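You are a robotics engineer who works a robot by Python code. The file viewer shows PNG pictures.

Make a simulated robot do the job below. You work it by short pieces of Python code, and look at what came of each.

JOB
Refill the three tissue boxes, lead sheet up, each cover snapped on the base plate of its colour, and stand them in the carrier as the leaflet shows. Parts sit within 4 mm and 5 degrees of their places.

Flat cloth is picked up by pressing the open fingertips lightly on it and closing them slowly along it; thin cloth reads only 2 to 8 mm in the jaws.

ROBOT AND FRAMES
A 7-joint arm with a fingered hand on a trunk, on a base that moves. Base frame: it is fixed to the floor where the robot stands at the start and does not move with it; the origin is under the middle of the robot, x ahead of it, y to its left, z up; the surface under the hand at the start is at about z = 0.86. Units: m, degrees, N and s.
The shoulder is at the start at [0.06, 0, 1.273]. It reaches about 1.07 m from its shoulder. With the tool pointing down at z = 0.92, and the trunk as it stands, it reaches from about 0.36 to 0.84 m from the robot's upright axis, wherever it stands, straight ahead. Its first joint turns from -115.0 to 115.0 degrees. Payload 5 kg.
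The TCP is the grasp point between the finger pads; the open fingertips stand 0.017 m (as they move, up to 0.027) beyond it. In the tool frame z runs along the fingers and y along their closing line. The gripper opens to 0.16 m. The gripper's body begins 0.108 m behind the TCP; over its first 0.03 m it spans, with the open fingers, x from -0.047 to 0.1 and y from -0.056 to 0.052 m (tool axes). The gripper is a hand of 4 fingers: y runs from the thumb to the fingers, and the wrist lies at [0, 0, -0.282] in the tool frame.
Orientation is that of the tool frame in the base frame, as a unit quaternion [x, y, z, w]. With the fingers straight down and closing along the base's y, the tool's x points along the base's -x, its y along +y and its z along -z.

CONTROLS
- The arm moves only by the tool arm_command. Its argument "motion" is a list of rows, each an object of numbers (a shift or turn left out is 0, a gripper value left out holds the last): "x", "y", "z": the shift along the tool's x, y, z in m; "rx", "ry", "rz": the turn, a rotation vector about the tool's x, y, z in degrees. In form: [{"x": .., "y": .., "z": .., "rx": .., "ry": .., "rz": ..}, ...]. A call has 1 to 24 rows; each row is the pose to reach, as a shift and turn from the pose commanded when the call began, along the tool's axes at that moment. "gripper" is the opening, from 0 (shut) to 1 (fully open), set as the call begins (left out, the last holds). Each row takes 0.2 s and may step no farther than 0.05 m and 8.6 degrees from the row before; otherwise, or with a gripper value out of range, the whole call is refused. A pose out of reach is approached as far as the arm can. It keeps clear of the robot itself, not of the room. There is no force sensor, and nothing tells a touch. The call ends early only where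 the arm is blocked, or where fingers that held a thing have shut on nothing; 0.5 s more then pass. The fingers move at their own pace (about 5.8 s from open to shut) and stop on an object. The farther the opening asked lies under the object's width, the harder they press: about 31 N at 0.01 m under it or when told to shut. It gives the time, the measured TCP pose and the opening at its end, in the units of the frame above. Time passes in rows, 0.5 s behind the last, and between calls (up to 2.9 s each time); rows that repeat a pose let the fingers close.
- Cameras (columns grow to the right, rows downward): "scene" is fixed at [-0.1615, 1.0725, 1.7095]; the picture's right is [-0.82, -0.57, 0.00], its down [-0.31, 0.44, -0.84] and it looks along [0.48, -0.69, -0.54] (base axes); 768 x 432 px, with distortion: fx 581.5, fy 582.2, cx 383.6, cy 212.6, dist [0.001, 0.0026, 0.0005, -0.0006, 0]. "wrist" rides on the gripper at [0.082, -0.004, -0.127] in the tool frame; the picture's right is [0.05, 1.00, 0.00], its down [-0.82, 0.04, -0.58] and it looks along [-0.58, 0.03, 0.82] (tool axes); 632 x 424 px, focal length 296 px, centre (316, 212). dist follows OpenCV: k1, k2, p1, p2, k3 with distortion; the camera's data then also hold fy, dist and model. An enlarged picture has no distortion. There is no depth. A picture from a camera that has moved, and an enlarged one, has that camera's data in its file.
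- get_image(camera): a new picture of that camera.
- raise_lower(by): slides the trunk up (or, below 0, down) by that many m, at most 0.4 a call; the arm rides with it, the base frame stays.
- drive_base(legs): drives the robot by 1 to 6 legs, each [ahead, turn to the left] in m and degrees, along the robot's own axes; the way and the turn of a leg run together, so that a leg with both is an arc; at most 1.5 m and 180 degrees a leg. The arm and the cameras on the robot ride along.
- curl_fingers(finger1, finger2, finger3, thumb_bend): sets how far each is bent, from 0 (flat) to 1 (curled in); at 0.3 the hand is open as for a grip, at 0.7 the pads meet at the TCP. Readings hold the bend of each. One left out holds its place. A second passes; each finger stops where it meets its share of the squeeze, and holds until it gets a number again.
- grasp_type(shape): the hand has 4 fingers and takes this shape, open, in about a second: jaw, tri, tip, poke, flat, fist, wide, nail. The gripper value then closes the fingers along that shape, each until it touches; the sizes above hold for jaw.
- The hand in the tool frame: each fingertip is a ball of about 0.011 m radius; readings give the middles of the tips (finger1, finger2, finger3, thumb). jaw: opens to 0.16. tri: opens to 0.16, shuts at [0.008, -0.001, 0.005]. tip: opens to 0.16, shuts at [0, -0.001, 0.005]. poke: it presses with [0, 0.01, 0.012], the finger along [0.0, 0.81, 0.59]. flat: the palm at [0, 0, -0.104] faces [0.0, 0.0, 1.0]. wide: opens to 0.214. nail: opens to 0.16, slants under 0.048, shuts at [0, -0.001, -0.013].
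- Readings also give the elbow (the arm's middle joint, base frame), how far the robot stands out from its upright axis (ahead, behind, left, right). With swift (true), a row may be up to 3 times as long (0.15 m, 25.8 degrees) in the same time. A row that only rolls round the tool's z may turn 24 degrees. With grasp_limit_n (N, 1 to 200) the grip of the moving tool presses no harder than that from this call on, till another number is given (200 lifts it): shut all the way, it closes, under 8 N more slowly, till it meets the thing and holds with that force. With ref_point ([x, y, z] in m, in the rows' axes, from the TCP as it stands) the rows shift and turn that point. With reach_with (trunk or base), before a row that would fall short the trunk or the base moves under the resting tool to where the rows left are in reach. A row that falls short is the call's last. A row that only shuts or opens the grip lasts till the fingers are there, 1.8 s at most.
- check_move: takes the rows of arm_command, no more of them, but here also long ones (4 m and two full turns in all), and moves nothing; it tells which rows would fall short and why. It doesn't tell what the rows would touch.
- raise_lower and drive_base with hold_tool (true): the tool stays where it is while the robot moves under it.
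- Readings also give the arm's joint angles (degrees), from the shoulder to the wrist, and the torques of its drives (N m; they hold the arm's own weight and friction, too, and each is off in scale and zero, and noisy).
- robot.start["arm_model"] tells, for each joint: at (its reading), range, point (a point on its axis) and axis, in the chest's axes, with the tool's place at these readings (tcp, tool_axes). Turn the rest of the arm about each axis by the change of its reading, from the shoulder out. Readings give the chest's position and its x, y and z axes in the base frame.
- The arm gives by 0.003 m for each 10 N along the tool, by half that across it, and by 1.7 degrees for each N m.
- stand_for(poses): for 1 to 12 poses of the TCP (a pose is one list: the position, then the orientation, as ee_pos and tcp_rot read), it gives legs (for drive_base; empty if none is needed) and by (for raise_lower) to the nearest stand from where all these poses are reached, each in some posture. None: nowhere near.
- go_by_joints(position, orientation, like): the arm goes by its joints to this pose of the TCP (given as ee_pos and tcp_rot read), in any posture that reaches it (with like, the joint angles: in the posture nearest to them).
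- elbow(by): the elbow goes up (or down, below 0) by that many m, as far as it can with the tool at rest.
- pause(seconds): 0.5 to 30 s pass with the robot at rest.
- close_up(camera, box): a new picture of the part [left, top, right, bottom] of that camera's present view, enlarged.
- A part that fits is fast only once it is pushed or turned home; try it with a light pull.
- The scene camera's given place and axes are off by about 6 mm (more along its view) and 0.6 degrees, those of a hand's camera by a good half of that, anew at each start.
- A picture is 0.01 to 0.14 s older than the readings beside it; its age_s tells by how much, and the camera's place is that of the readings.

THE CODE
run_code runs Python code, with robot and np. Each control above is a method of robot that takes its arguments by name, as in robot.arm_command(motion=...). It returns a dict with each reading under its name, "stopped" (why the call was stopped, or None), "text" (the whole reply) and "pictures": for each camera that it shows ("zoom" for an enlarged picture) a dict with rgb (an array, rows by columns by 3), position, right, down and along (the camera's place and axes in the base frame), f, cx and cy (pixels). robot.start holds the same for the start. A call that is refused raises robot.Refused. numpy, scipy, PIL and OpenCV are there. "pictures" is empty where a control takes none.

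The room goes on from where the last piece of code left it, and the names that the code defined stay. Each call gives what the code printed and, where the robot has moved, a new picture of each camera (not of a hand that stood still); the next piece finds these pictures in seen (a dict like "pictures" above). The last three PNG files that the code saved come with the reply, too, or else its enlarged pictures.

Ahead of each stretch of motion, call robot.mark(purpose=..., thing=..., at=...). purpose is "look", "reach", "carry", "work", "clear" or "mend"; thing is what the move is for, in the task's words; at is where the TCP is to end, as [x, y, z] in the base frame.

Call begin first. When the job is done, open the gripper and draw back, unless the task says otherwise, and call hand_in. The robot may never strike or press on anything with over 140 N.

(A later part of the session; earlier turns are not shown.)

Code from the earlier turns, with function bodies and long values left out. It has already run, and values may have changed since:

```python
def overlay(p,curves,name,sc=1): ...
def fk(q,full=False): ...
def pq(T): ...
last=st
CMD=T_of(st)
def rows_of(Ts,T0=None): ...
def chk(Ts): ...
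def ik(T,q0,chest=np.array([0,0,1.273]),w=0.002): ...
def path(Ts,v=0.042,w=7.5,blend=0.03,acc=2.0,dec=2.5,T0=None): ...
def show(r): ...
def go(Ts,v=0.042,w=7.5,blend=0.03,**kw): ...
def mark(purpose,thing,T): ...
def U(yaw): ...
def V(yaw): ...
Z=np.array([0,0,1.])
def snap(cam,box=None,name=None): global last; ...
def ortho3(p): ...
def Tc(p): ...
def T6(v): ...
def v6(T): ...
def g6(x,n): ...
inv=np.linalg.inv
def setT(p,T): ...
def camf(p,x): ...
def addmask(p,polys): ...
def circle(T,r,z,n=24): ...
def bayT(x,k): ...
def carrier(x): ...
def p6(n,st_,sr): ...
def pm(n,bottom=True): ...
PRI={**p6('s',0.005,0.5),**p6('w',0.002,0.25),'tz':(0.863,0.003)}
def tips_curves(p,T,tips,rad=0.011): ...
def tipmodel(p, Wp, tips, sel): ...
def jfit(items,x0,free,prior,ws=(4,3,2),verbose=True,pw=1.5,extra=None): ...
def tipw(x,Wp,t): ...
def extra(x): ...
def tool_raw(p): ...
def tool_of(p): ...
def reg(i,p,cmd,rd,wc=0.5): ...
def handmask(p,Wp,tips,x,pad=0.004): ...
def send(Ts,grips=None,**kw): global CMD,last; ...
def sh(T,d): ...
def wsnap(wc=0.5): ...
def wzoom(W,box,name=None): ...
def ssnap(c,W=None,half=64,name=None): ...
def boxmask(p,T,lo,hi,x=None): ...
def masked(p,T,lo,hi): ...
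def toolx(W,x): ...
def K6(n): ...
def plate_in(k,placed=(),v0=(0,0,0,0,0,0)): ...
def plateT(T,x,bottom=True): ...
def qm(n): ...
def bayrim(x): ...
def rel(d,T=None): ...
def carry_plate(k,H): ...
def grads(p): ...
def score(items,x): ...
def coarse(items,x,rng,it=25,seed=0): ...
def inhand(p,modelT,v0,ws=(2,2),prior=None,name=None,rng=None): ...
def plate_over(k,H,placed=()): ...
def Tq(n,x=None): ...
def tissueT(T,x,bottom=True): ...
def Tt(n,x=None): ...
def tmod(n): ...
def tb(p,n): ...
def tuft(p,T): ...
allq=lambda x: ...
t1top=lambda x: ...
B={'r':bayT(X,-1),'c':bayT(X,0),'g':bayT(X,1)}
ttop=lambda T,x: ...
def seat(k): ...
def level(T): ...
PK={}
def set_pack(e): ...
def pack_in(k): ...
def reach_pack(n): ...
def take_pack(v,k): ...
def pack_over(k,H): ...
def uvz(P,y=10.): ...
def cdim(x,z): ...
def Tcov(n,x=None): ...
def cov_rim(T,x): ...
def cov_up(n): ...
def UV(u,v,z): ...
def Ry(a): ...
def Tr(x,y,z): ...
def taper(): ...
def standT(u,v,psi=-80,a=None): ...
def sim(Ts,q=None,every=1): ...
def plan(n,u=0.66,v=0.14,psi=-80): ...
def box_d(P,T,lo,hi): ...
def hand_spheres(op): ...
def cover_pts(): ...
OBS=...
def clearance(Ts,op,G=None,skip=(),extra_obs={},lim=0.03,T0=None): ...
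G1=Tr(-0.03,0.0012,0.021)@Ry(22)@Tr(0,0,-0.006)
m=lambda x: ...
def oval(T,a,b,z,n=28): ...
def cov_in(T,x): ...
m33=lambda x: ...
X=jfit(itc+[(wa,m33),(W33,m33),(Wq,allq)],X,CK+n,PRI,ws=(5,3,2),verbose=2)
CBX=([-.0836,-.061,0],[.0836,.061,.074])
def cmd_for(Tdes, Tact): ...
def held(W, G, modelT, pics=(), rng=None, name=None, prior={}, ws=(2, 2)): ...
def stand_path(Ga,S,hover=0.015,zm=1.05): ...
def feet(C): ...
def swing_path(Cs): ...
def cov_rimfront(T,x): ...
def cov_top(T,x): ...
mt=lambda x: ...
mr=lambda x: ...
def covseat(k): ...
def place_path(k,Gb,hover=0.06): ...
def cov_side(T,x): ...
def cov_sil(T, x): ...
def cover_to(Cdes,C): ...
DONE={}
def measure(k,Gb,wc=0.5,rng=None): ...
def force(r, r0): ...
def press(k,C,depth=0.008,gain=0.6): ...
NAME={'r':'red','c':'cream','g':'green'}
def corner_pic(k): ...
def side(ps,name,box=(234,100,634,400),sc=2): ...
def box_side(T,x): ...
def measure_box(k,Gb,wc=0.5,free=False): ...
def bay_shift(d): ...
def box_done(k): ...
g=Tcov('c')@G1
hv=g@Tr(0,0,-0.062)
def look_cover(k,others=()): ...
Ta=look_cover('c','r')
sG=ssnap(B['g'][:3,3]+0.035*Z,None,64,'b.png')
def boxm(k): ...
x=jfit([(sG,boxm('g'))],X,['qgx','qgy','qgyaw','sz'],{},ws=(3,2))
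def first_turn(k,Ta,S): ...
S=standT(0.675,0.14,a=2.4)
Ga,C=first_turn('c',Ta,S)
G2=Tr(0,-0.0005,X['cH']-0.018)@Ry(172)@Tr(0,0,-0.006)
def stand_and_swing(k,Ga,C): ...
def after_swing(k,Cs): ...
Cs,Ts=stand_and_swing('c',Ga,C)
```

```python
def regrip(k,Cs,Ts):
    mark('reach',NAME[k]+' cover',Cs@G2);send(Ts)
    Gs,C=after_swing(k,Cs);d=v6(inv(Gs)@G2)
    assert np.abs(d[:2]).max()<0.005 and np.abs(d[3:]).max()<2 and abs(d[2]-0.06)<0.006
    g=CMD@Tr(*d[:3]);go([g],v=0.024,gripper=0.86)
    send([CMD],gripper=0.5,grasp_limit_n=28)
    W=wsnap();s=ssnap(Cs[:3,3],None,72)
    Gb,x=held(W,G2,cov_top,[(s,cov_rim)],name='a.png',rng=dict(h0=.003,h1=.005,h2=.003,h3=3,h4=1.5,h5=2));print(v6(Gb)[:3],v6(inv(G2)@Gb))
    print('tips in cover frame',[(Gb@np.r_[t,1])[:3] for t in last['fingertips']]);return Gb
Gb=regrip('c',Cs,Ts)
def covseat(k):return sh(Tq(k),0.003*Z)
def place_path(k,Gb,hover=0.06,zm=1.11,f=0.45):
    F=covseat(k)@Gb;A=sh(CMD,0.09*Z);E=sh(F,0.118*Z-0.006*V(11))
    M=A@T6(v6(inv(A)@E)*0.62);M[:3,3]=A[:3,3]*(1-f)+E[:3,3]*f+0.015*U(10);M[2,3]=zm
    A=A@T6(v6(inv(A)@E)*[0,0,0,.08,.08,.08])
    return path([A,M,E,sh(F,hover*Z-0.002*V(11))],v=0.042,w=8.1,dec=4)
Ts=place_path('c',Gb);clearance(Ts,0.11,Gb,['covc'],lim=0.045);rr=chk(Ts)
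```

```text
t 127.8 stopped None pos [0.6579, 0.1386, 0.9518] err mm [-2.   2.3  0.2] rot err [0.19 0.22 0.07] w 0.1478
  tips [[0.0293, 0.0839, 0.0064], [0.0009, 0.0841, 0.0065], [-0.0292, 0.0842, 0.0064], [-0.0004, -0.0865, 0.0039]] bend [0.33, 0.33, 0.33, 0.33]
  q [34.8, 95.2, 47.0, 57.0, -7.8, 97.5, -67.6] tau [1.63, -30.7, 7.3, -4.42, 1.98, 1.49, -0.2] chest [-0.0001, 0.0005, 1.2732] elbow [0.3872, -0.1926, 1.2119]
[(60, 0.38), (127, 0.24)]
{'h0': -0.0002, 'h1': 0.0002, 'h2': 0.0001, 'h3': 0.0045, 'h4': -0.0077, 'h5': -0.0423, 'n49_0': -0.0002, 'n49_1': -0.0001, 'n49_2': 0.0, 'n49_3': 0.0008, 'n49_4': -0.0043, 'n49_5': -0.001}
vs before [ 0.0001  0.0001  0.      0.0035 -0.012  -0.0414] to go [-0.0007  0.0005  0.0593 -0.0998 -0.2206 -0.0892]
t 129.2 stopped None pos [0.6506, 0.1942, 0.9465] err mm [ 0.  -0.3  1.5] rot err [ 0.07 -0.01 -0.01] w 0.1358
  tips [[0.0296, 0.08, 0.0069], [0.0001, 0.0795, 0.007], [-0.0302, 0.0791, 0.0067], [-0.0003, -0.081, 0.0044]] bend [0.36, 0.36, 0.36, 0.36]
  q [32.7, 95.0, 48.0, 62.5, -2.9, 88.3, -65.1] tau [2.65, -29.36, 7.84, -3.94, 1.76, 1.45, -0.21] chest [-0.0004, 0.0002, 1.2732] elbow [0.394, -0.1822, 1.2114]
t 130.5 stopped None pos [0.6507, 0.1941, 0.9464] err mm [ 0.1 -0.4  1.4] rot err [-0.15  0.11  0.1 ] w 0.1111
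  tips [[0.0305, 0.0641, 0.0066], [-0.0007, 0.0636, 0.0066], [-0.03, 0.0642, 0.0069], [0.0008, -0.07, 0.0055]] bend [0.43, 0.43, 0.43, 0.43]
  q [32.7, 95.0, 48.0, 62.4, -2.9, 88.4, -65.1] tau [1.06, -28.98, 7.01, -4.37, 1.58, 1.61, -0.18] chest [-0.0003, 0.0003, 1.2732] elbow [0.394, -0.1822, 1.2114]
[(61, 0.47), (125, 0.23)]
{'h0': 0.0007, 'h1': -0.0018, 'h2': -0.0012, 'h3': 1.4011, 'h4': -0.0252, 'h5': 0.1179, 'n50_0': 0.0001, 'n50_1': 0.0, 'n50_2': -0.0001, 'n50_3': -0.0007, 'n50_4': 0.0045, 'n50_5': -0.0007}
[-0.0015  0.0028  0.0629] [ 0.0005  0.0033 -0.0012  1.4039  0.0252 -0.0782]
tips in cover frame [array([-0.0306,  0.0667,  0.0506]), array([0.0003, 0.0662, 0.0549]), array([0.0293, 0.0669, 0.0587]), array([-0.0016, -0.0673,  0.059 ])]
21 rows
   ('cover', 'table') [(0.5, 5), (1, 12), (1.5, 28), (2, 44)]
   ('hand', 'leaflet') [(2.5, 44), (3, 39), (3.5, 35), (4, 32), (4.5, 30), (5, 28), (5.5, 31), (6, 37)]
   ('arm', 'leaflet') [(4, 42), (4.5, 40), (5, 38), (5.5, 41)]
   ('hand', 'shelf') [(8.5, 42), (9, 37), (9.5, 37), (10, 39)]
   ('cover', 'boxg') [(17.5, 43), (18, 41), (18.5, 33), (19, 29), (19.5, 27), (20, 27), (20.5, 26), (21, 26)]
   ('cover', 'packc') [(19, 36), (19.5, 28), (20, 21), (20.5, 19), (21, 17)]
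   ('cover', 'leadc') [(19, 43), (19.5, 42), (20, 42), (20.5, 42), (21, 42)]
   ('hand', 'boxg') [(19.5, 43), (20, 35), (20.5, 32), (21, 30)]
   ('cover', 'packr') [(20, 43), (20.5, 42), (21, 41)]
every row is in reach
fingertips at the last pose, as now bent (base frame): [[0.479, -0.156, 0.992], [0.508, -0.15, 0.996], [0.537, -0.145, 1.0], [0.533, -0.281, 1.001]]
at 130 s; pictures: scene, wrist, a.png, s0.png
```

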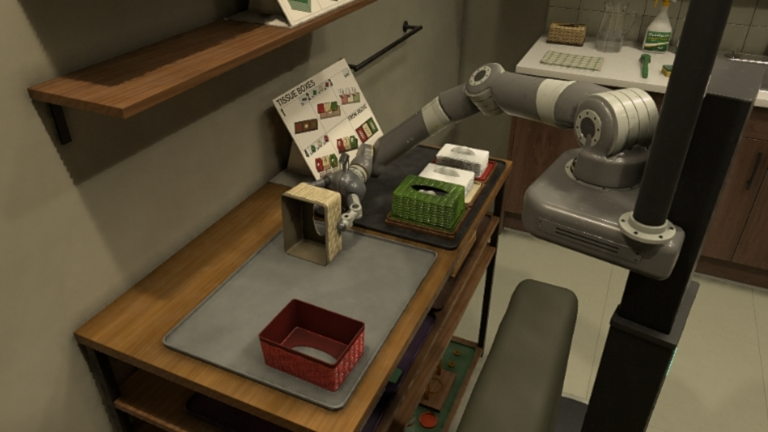

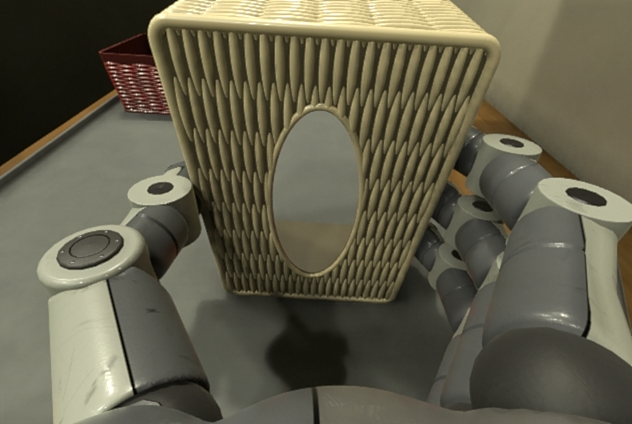

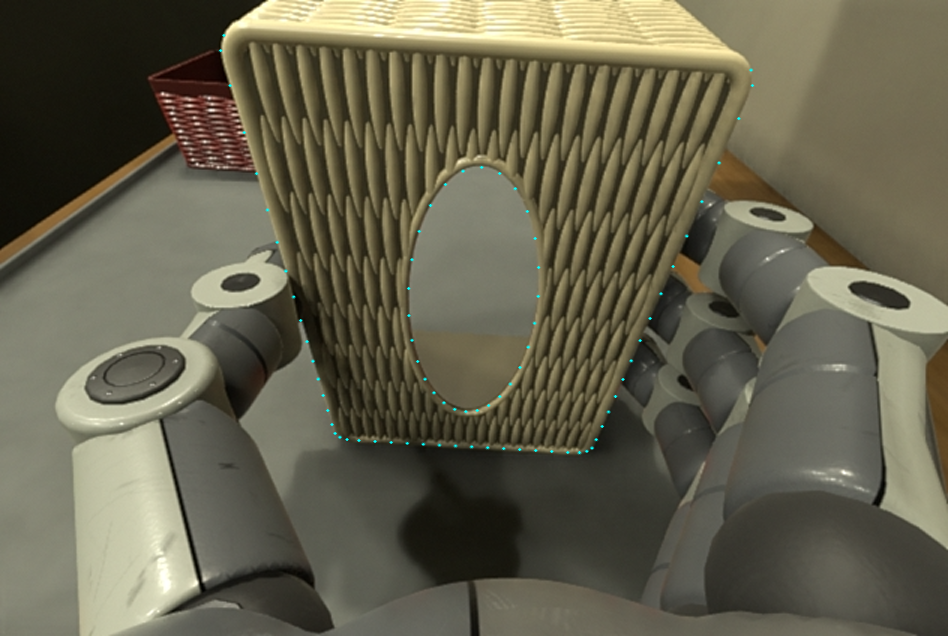

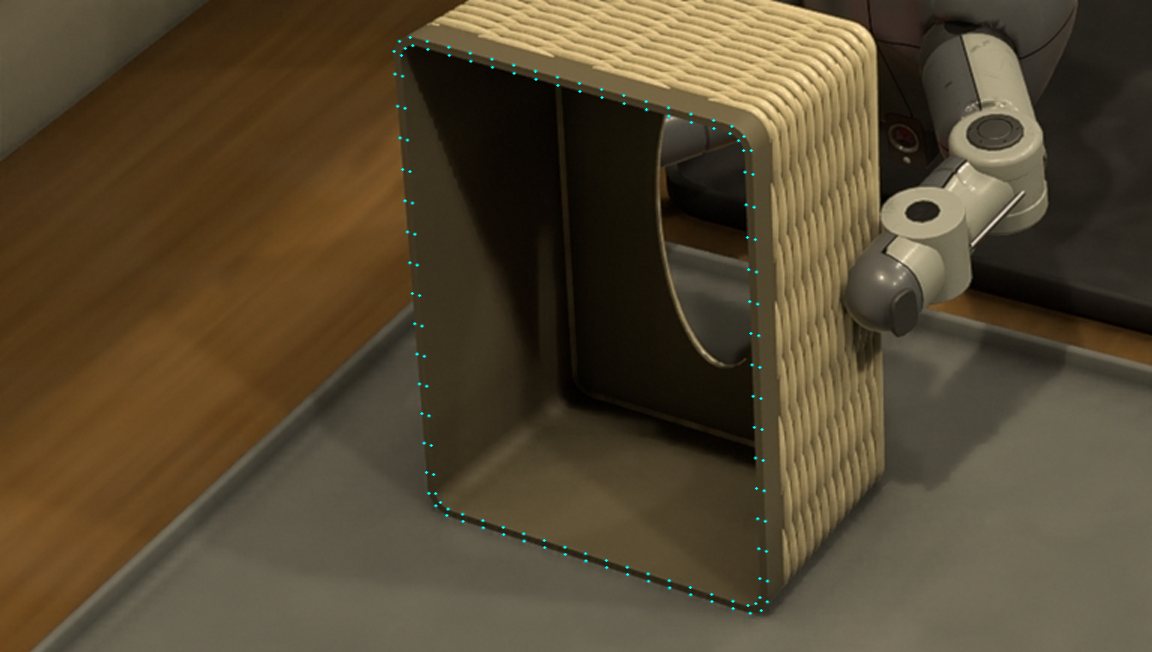

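```python
def place_path(k,Gb,hover=0.06,zm=1.11,f=0.47):
    F=covseat(k)@Gb;A=sh(CMD,0.09*Z-0.005*U(10));E=sh(F,0.118*Z-0.006*V(11))
    M=A@T6(v6(inv(A)@E)*0.62);M[:3,3]=A[:3,3]*(1-f)+E[:3,3]*f;M[2,3]=zm
    A=A@T6(v6(inv(A)@E)*[0,0,0,.08,.08,.08])
    return path([A,M,E,sh(F,hover*Z-0.001*V(11))],v=0.042,w=8.1,dec=4)
Ts=place_path('c',Gb);clearance(Ts,0.11,Gb,['covc'],lim=0.035)
mark('carry','cream cover',covseat('c')@Gb)
r=send(Ts)
def measure(k,Gb,wc=0.5,rng=None,side_model=cov_side,ref=None):
    W=wsnap(wc);C=tool_of(W)@inv(Gb);s=ssnap(C[:3,3]+0.03*Z,W,68);n=K6('n%d_'%W['id'])
    for j in DONE:
        if j!=k:boxmask(s,DONE[j],[-.085,-.063,-.003],[.085,.063,.0745])
    TT=lambda x:toolx(W,x)@inv(Gb)@T6(g6(x,'h'))
    m=lambda x:cov_top(TT(x),x);ms=lambda x:side_model(TT(x),x)
    Wm=masked(W,C,[-.085,-.062,0],[.085,.062,.0745])
    bg=lambda x:sum([cov_top(DONE[j],x) if j in DONE else ttop(PK[j],x) for j in PK if j!=k],[])
    its=[(W,m),(s,ms)]
    x=coarse(its,X,rng or {'h0':.0012,'h1':.0012,'h2':.0012,'h3':.8,'h4':.8,'h5':.5,**dict(zip(n[:3],[.001]*3))},it=40)
    x=jfit(its,x,K6('h')+n,PRI,ws=(2,2),verbose=2)
    overlay(camf(W,x),m(x)+bg(x),'a.png',1.5);overlay(camf(s,x),ms(x),'s0.png',1.5)
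    C=TT(x);G=inv(C)@toolx(W,x);print('slip',v6(inv(Gb)@G),'in seat',v6(inv(covseat(k))@C),'in bay',v6(inv(B[k])@C@Tr(0,0,-.003))[:3])
    global LM;LM=(W,Wm,s,x)
    return G,C
Gb,C=measure('c',Gb)
```

```text
21 rows
   ('cover', 'table') [(0.5, 4), (1, 11), (1.5, 27)]
   ('cover', 'boxg') [(18.5, 33), (19, 28), (19.5, 26), (20, 26), (20.5, 25), (21, 25)]
   ('cover', 'packc') [(19.5, 28), (20, 21), (20.5, 19), (21, 17)]
   ('hand', 'boxg') [(20, 35), (20.5, 32), (21, 29)]
t 135.2 stopped None pos [0.5187, -0.213, 1.0043] err mm [-0.6 -0.4  0.1] rot err [-0.19  0.03 -0.08] w 0.1092
  tips [[0.0305, 0.0641, 0.0066], [-0.0007, 0.0636, 0.0066], [-0.0298, 0.063, 0.0068], [0.0005, -0.0698, 0.0053]] bend [0.43, 0.43, 0.44, 0.44]
  q [67.2, 39.9, 48.4, 117.7, -57.5, 40.4, -99.9] tau [1.74, -20.91, 5.4, -10.4, -0.19, -0.11, -0.15] chest [-0.0004, 0.0001, 1.2733] elbow [0.1916, -0.2359, 1.5523]
[(64, 0.36), (82, 0.41)]
{'h0': 0.0002, 'h1': -0.0001, 'h2': 0.0004, 'h3': 0.2531, 'h4': -0.1254, 'h5': 0.0459, 'n51_0': 0.0001, 'n51_1': -0.0003, 'n51_2': -0.0002, 'n51_3': -0.0024, 'n51_4': -0.0009, 'n51_5': -0.0013}
slip [0.0001 0.0004 0.0004 0.2569 0.1259 0.0073] in seat [-0.0002 -0.0019  0.0607  0.1797 -0.0641 -0.0494] in bay [ 0.001  -0.0033  0.0607]
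at 135 s; pictures: scene, wrist, a.png, s0.png
```

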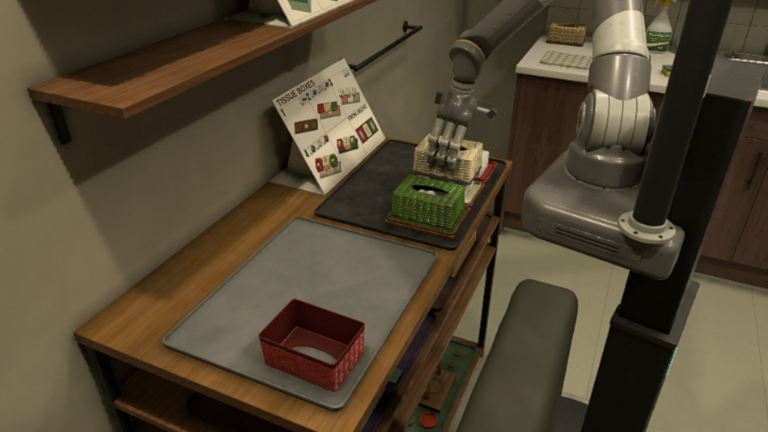

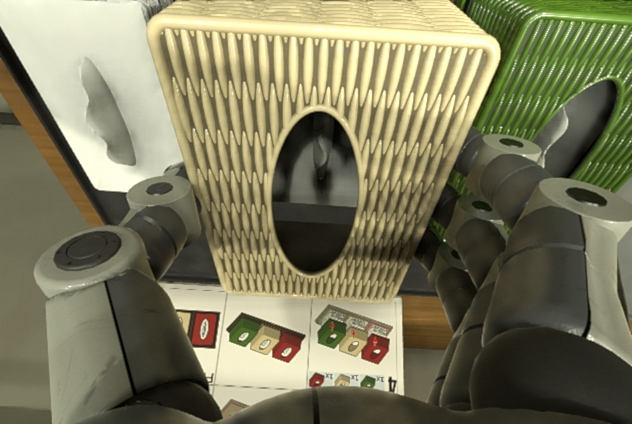

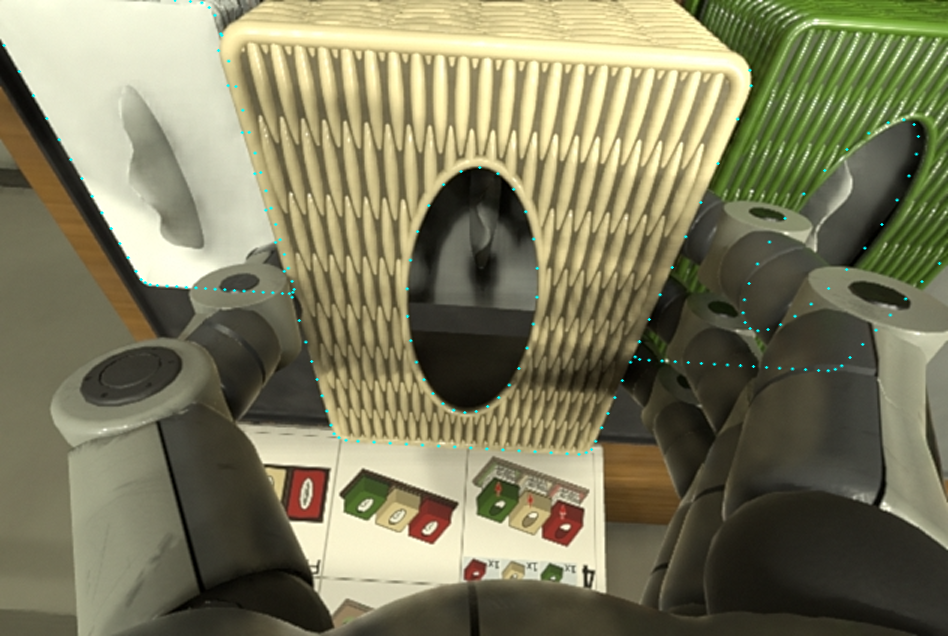

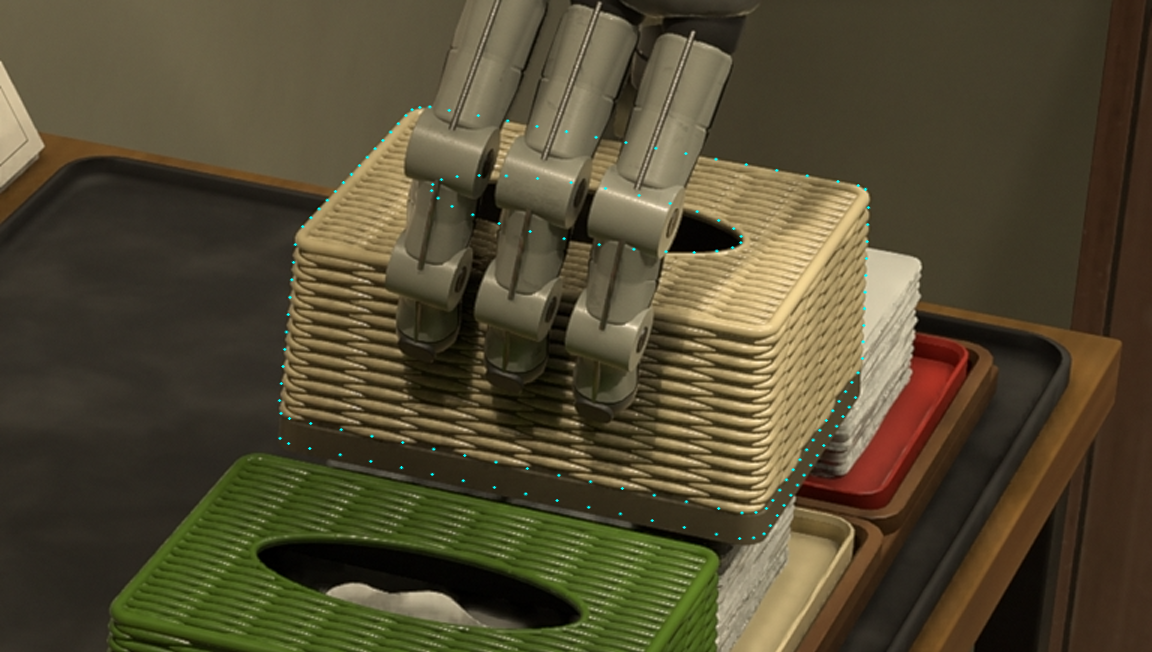

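```python
r=go([cover_to(sh(covseat('c'),0.012*Z),C)],v=0.016)
Gb,C=measure('c',Gb)
def bgcheck(k):
    W,Wm,s,x=LM;n=K6('n%d_'%W['id'])
    bg=lambda x:sum([cov_top(DONE[j],x)[:1] if j in DONE else ttop(PK[j],x) for j in PK if j!=k],[])
    y=jfit([(Wm,bg)],x,n[:3],{kk:(x[kk],0.002) for kk in n[:3]},ws=(3,2),verbose=2);print('by neighbours',(toolx(W,y)[:3,3]-toolx(W,x)[:3,3])@B['c'][:3,:3])
bgcheck('c')
```

```text
t 136.5 stopped None pos [0.5186, -0.2106, 0.9553] err mm [-0.6 -0.2 -0.3] rot err [-0.35 -0.04  0.11] w 0.1092
  tips [[0.0305, 0.0641, 0.0066], [-0.0007, 0.0636, 0.0066], [-0.0298, 0.063, 0.0068], [0.0005, -0.0698, 0.0053]] bend [0.43, 0.43, 0.44, 0.44]
  q [62.0, 44.0, 41.9, 117.8, -62.0, 34.4, -92.9] tau [1.64, -22.33, 5.05, -9.89, -0.35, -0.18, -0.04] chest [-0.0004, 0.0003, 1.2733] elbow [0.22, -0.2458, 1.5322]
[(65, 0.44), (49, 0.25)]
{'h0': 0.0002, 'h1': -0.0001, 'h2': 0.0003, 'h3': -0.1149, 'h4': -0.3269, 'h5': -0.0259, 'n52_0': 0.0003, 'n52_1': -0.0001, 'n52_2': -0.0, 'n52_3': -0.0011, 'n52_4': 0.0007, 'n52_5': 0.0017}
slip [-0.0001 -0.      0.0003 -0.1178  0.3263 -0.0195] in seat [ 0.0001  0.001   0.0118  0.1951 -0.3721 -0.0738] in bay [ 0.0013 -0.0004  0.0118]
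[(21, 0.17)]
{'n52_0': -0.0006, 'n52_1': -0.0002, 'n52_2': 0.0006}
by neighbours [ 0.001  -0.0001 -0.0005]
at 137 s; pictures: scene, wrist, a.png, s0.png
```

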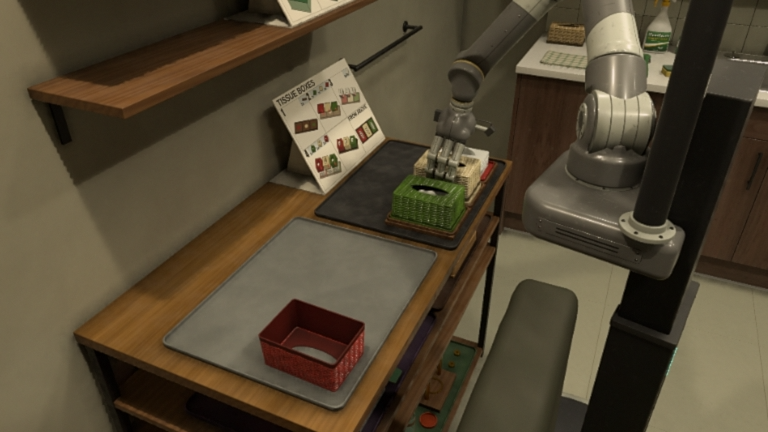

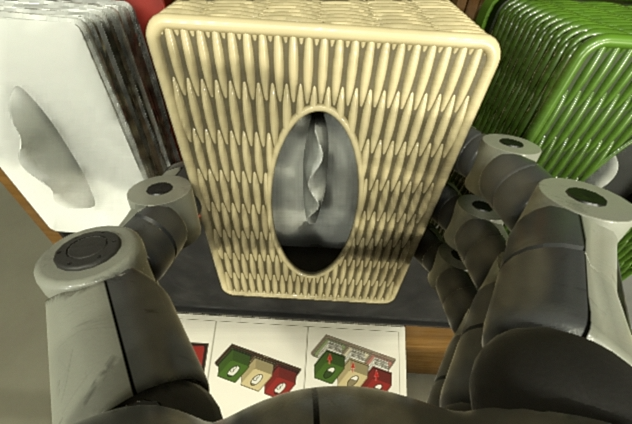

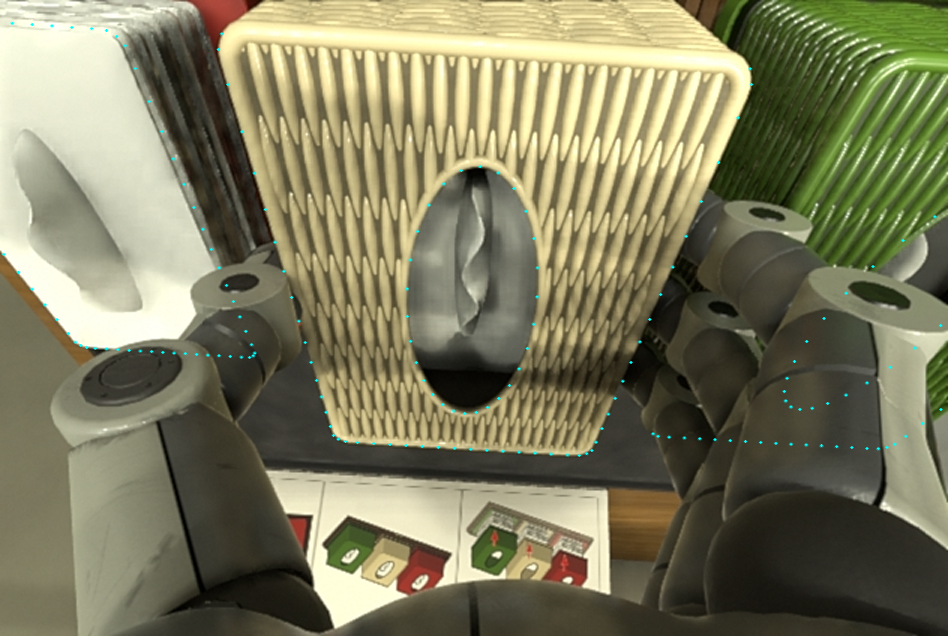

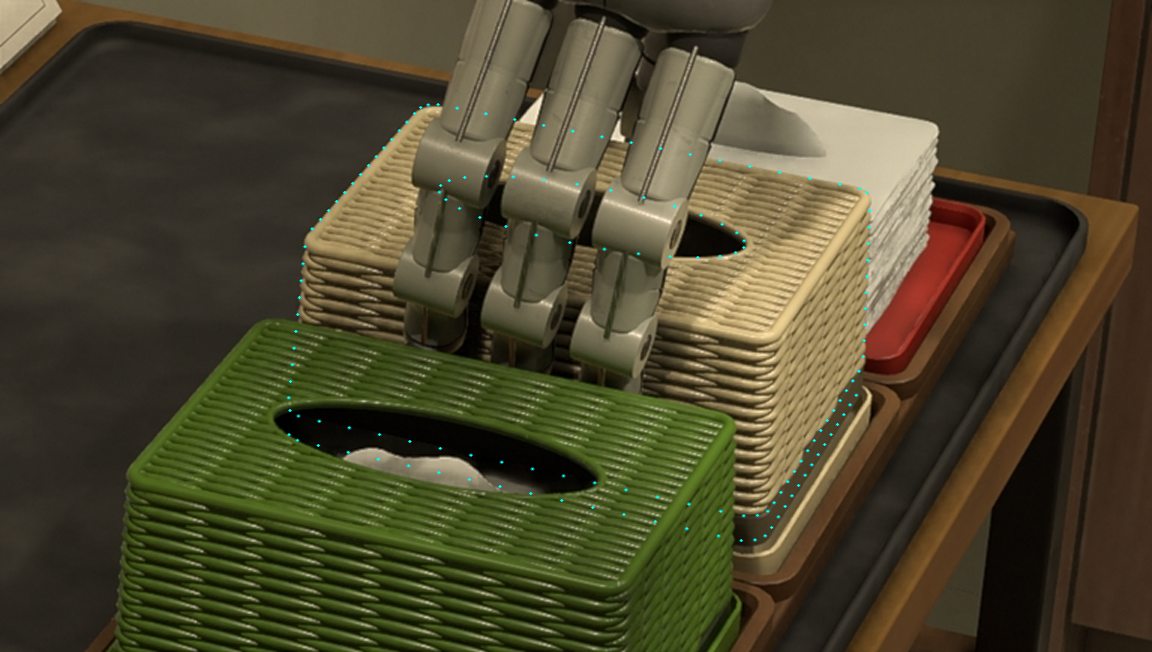

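```python
Fm,r0=press('c',C,depth=0.009)
pa=corner_pic('c');side([pa],'cmp.png',(184,60,634,400),3)
Gp,Cp=measure('c',Gb,0,rng={'h0':.002,'h1':.002,'h2':.003,'h3':1.5,'h4':1.5,'h5':.7},side_model=box_side)
```

```text
t 138.1 stopped None pos [0.5178, -0.2104, 0.9432] err mm [-1.7  0.4  8.4] rot err [-0.36 -0.25  0.05] w 0.1078
  tips [[0.0302, 0.0632, 0.0072], [-0.0004, 0.0632, 0.0069], [-0.0291, 0.0628, 0.0052], [-0.0007, -0.0712, 0.0041]] bend [0.44, 0.44, 0.44, 0.43]
  q [60.6, 45.4, 40.2, 117.3, -63.1, 33.3, -91.6] tau [0.81, -12.1, 1.69, -2.61, -0.33, 0.45, -0.1] chest [-0.001, 0.0003, 1.2727] elbow [0.2295, -0.2466, 1.5223]
force [ 0.2904 -2.6796 23.5238]
[(63, 0.46), (57, 0.19)]
{'h0': 0.0001, 'h1': -0.0007, 'h2': 0.0011, 'h3': 0.0227, 'h4': -0.1435, 'h5': -0.1147, 'n53_0': 0.0002, 'n53_1': -0.0001, 'n53_2': 0.0002, 'n53_3': -0.0012, 'n53_4': 0.0015, 'n53_5': 0.0021}
slip [ 0.0001  0.0008  0.0011  0.0073  0.1403 -0.1205] in seat [-0.0004  0.0004  0.0014  0.0956 -0.5159 -0.0881] in bay [ 0.0009 -0.001   0.0014]
at 138 s; pictures: scene, wrist, cmp.png, a.png, s0.png
```

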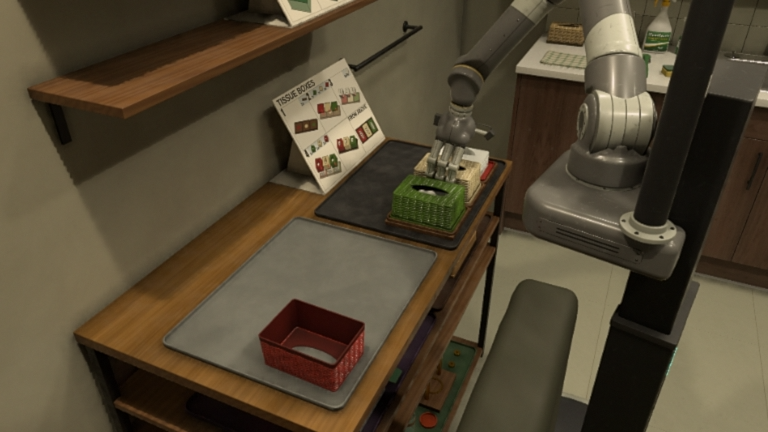

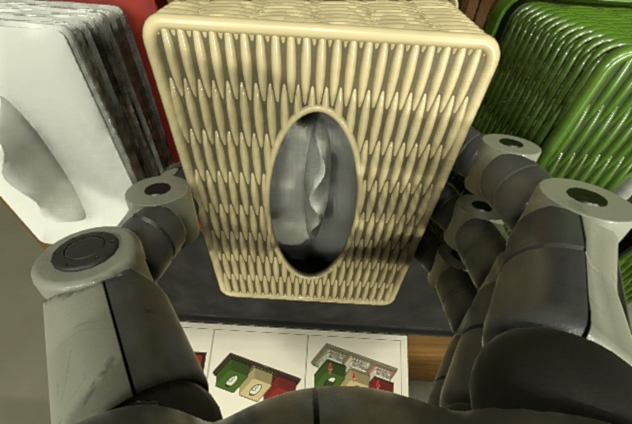

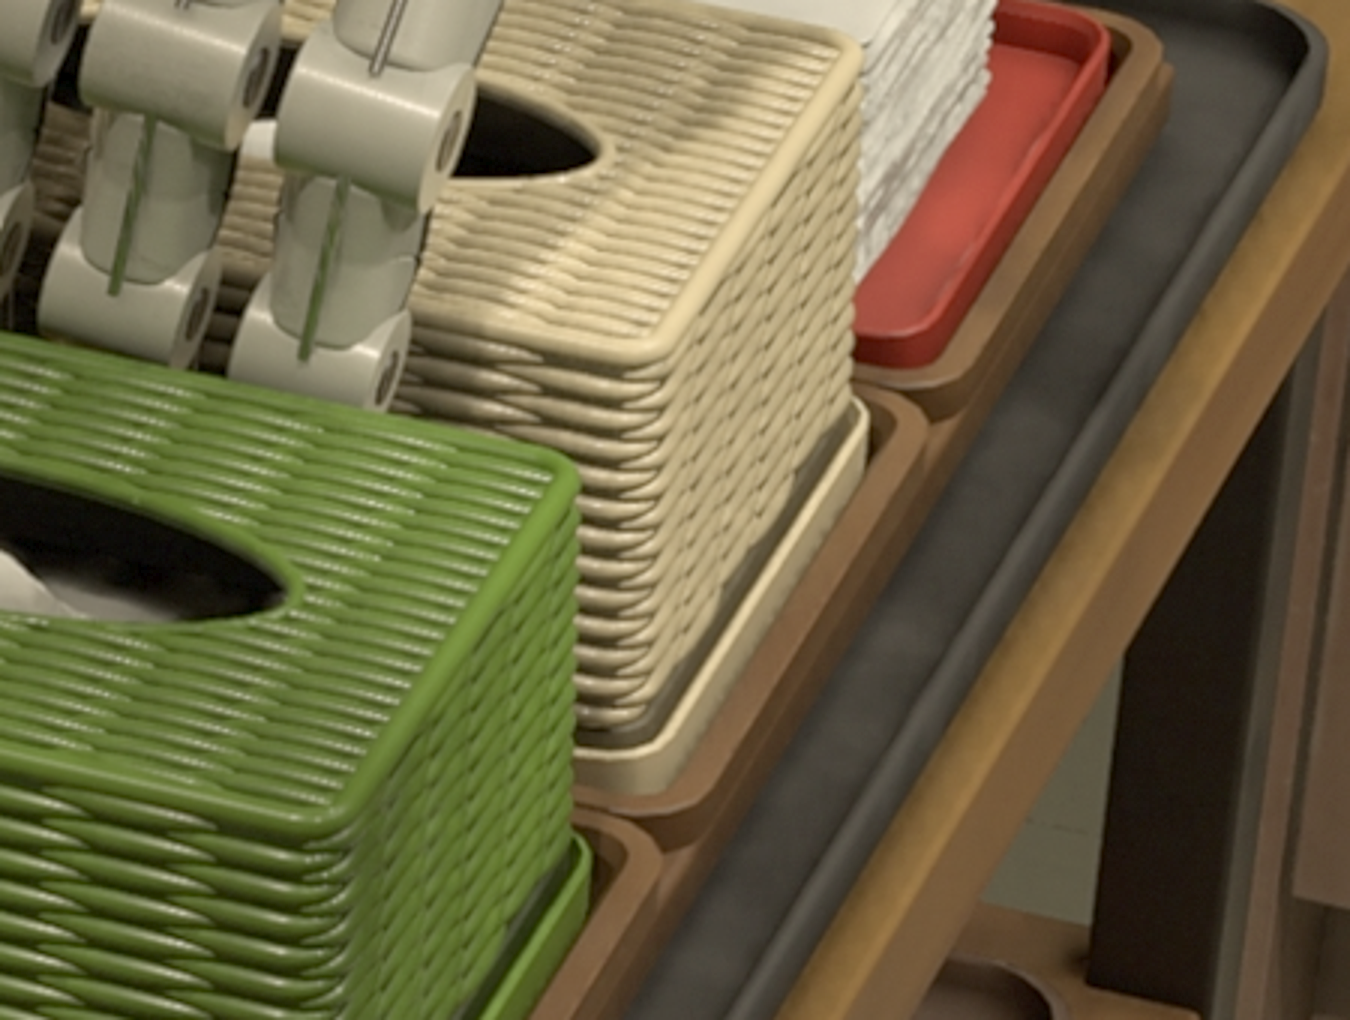

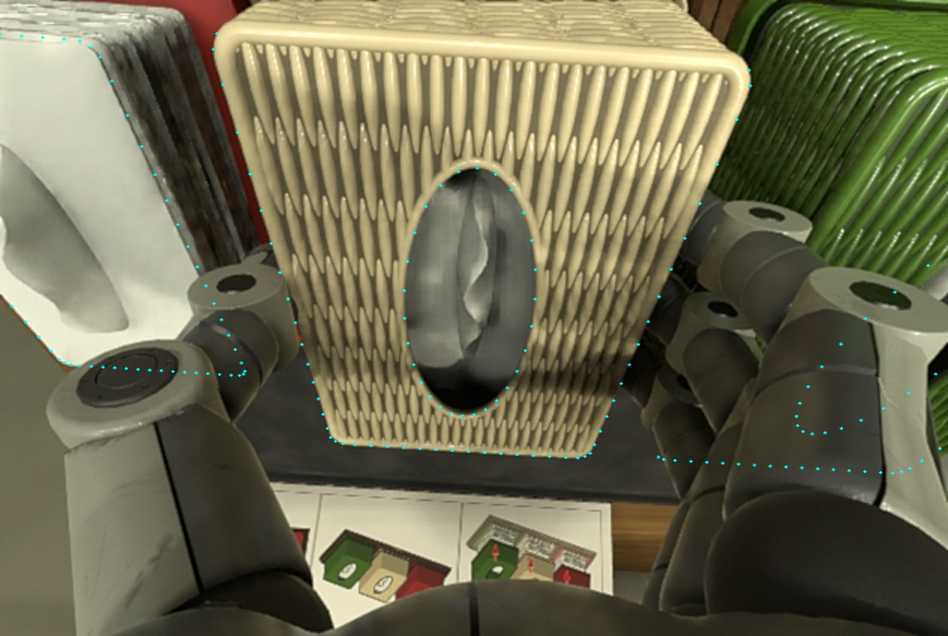

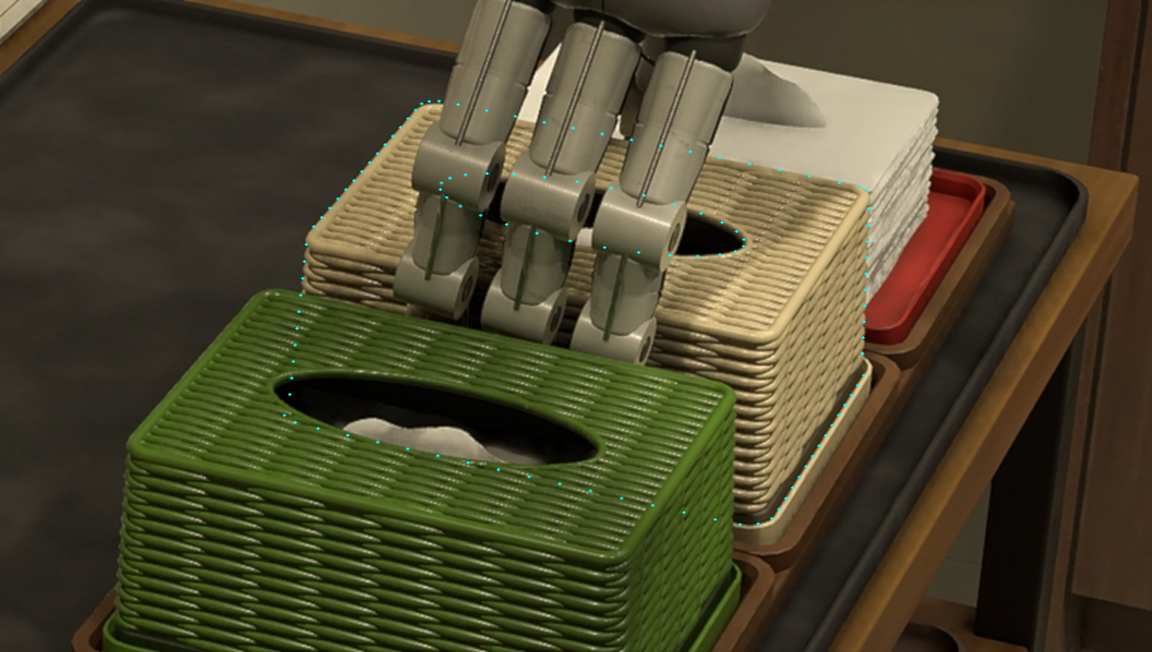

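```python
mark('work','cream cover',sh(Fm,0.0045*Z))
r=send([sh(Fm,z*Z) for z in(-0.004,0.0015,0.0045)]);print(force(r,r0))
pb=corner_pic('c');side([pa,pb],'cmp.png')
Gb,C=measure('c',Gb,rng={'h0':.0015,'h1':.0015,'h2':.002,'h3':1,'h4':1,'h5':.7},side_model=box_side);bgcheck('c')
print('tool in cover',Gb[:3,3])
```

```text
t 139.3 stopped None pos [0.5196, -0.2105, 0.9472] err mm [ 0.1  0.3 -1.1] rot err [-0.16  0.23  0.15] w 0.1071
  tips [[0.0302, 0.0632, 0.0072], [-0.0004, 0.0632, 0.0069], [-0.0291, 0.0628, 0.0052], [-0.0007, -0.0712, 0.0041]] bend [0.44, 0.44, 0.44, 0.42]
  q [60.8, 44.7, 40.6, 117.5, -62.5, 34.1, -92.3] tau [1.73, -23.68, 4.63, -10.24, -0.35, -0.11, -0.23] chest [0.0005, -0.0008, 1.2726] elbow [0.224, -0.2405, 1.5275]
[ 0.7529  0.5755 -2.6128]
[(64, 0.45), (57, 0.19)]
{'h0': -0.0001, 'h1': -0.001, 'h2': 0.0002, 'h3': -0.1145, 'h4': 0.0598, 'h5': -0.0707, 'n54_0': 0.0006, 'n54_1': 0.0001, 'n54_2': 0.0003, 'n54_3': -0.0013, 'n54_4': 0.001, 'n54_5': 0.0019}
slip [-0.      0.0009  0.0002 -0.1227 -0.0614 -0.0535] in seat [-0.0005 -0.0008  0.0045 -0.1065  0.0712 -0.0921] in bay [ 0.0007 -0.0021  0.0045]
[(25, 0.46)]
{'n54_0': 0.0, 'n54_1': 0.0015, 'n54_2': 0.0004}
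by neighbours [ 0.0006  0.0014 -0.    ]
tool in cover [-0.0012  0.0041  0.062 ]
at 139 s; pictures: scene, wrist, cmp.png, a.png, s0.png
```

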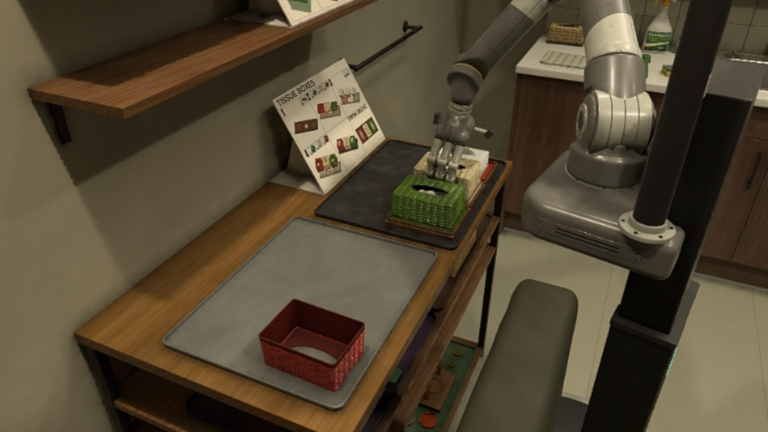

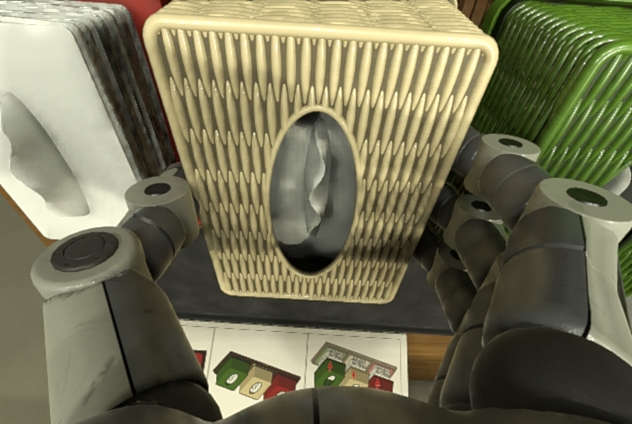

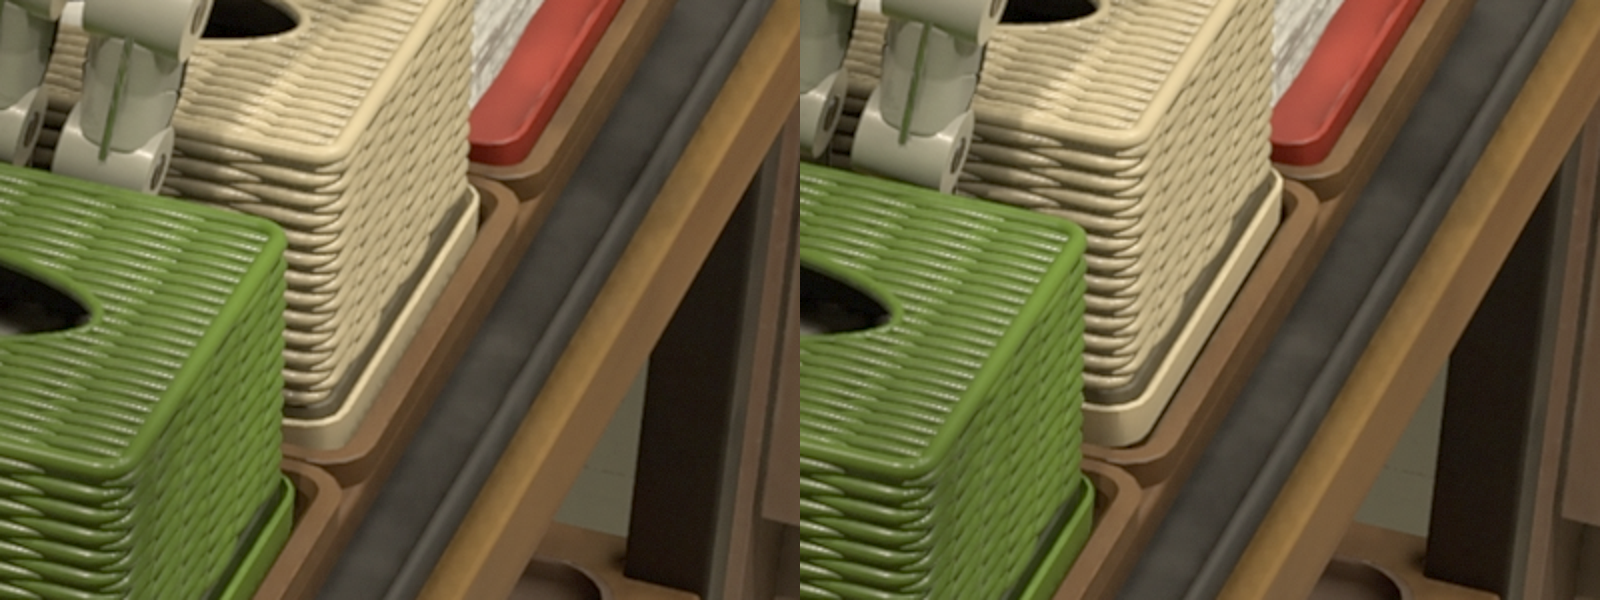

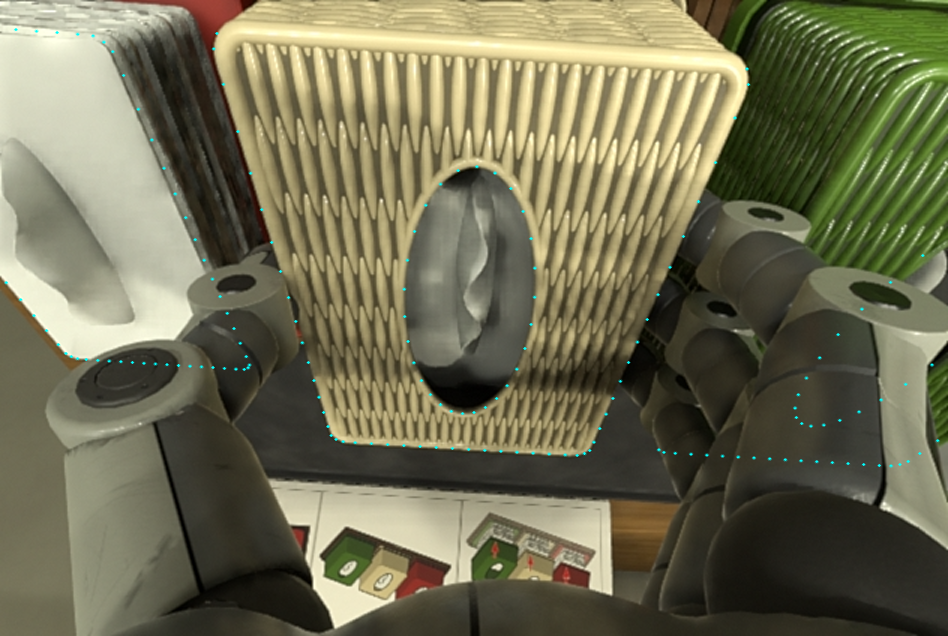

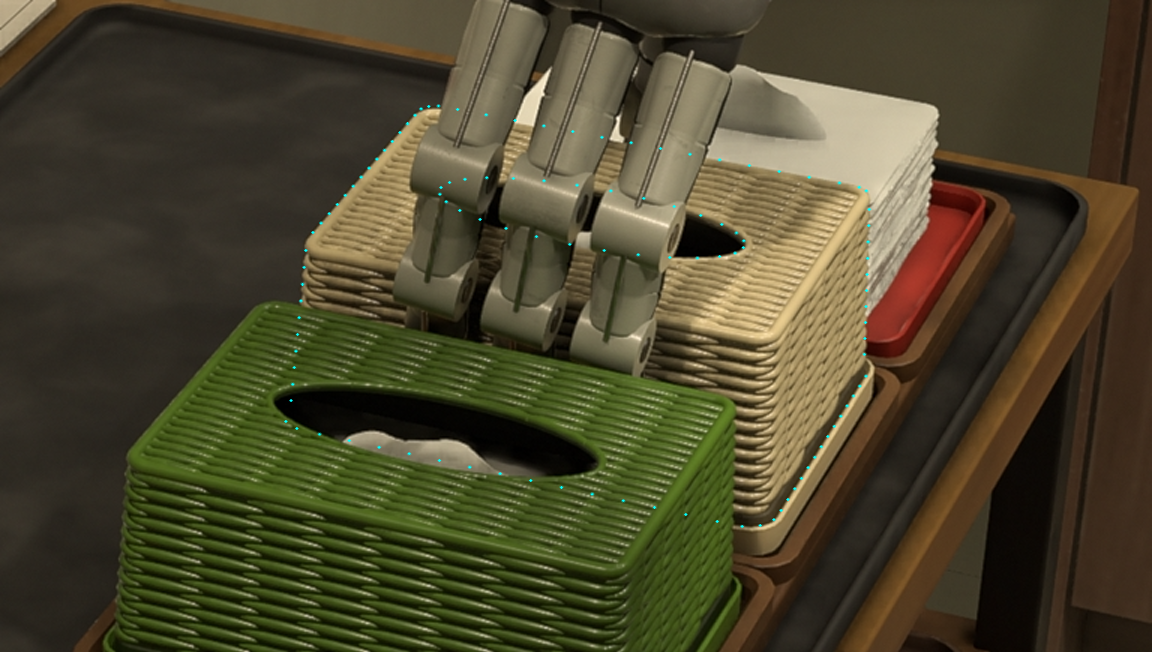

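```python
def set_and_leave(k,dx,dy,dz,off):
    g=bay_shift([dx,dy,dz]);mark('carry',NAME[k]+' tissue box',g)
    send([bay_shift([dx,dy,dz/2]),g])
    mark('clear',NAME[k]+' tissue box',bay_shift([0,-off,0.048]))
    send([bay_shift(d) for d in([0,-off*0.05,0],[0,-off*0.4,0],[0,-off,0.0005],[0,-off,0.003],[0,-off,0.011],[0,-off,0.024],[0,-off,0.038],[0,-off,0.048])],gripper=0.765)
set_and_leave('c',-0.0003,0.0005,-0.005,0.0025)
def survey(ks,name='a.png'):
    global X
    W=wsnap();n=K6('n%d_'%W['id']);its=[]
    top=lambda x:sum([cov_top(Tq(k,x)@Tr(0,0,x['sz']),x) for k in ks],[])
    for k in ks:
        s=ssnap(B[k][:3,3]+0.035*Z,W,64)
        for j in ks:
            if B[j][1,3]>B[k][1,3]:boxmask(s,B[j],[-.087,-.065,0],[.087,.065,.078])
        its.append((s,boxm(k)))
    fr=['q%s%s'%(k,a) for k in ks for a in('x','y','yaw')]
    x=jfit(its,X,fr,{},ws=(4,3,2))
    for k in ks:print('scene',k,v6(inv(B[k])@Tq(k,x)))
    x=coarse([(W,top)],x,dict(zip(n[:3],[.003]*3)),it=15)
    x=jfit(its+[(W,top)],x,fr+n,PRI,ws=(2,2),verbose=2)
    for k in ks:print('both',k,v6(inv(B[k])@Tq(k,x)))
    X.update({k:x[k] for k in fr})
    for k in ks:DONE[k]=Tq(k)@Tr(0,0,X['sz']);box_done(k)
    overlay(camf(W,x),top(x),name,1.5);overlay(camf(its[-1][0],x),its[-1][1](x),'s0.png',1.5)
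survey('gc')
```

```text
t 140.1 stopped None pos [0.5184, -0.21, 0.9445] err mm [-0.7  0.4  1.2] rot err [-0.48 -0.03  0.17] w 0.1072
  tips [[0.0302, 0.0632, 0.0072], [-0.0004, 0.0632, 0.0069], [-0.0291, 0.0628, 0.0052], [-0.0007, -0.0712, 0.0041]] bend [0.44, 0.44, 0.44, 0.42]
  q [60.7, 45.0, 40.3, 117.5, -62.7, 33.4, -91.8] tau [1.93, -20.64, 4.05, -7.63, -0.31, 0.17, -0.21] chest [0.0002, -0.0008, 1.2727] elbow [0.2258, -0.2441, 1.5201]
t 143.0 stopped None pos [0.5177, -0.2125, 0.9912] err mm [-1.8  0.3 -0.1] rot err [-0.05  0.24  0.14] w 0.1225
  tips [[0.03, 0.0719, 0.0062], [0.0001, 0.0733, 0.0062], [-0.0302, 0.0715, 0.0053], [0.0001, -0.0746, 0.0039]] bend [0.39, 0.39, 0.4, 0.39]
  q [64.9, 40.5, 45.7, 117.7, -57.8, 38.9, -98.6] tau [2.32, -19.84, 4.77, -10.5, -0.27, 0.07, -0.26] chest [0.0005, -0.0009, 1.2726] elbow [0.201, -0.2337, 1.5488]
[(106, 0.26), (55, 0.47)]
{'qgx': 0.4934, 'qgy': -0.07, 'qgyaw': 10.8603, 'qcx': 0.5208, 'qcy': -0.2159, 'qcyaw': 10.5922}
scene g [ 0.0015 -0.0009  0.      0.      0.     -0.1167]
scene c [ 0.0006 -0.0031  0.      0.      0.     -0.3847]
[(106, 0.28), (54, 0.78), (87, 0.31)]
{'qgx': 0.4934, 'qgy': -0.07, 'qgyaw': 10.8602, 'qcx': 0.5205, 'qcy': -0.2144, 'qcyaw': 10.7975, 'n55_0': 0.0002, 'n55_1': -0.0007, 'n55_2': 0.0004, 'n55_3': 0.0041, 'n55_4': 0.0057, 'n55_5': 0.0025}
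both g [ 0.0015 -0.0009  0.      0.      0.     -0.1168]
both c [ 0.0006 -0.0016  0.      0.      0.     -0.1795]
at 143 s; pictures: scene, wrist, a.png, s0.png
```

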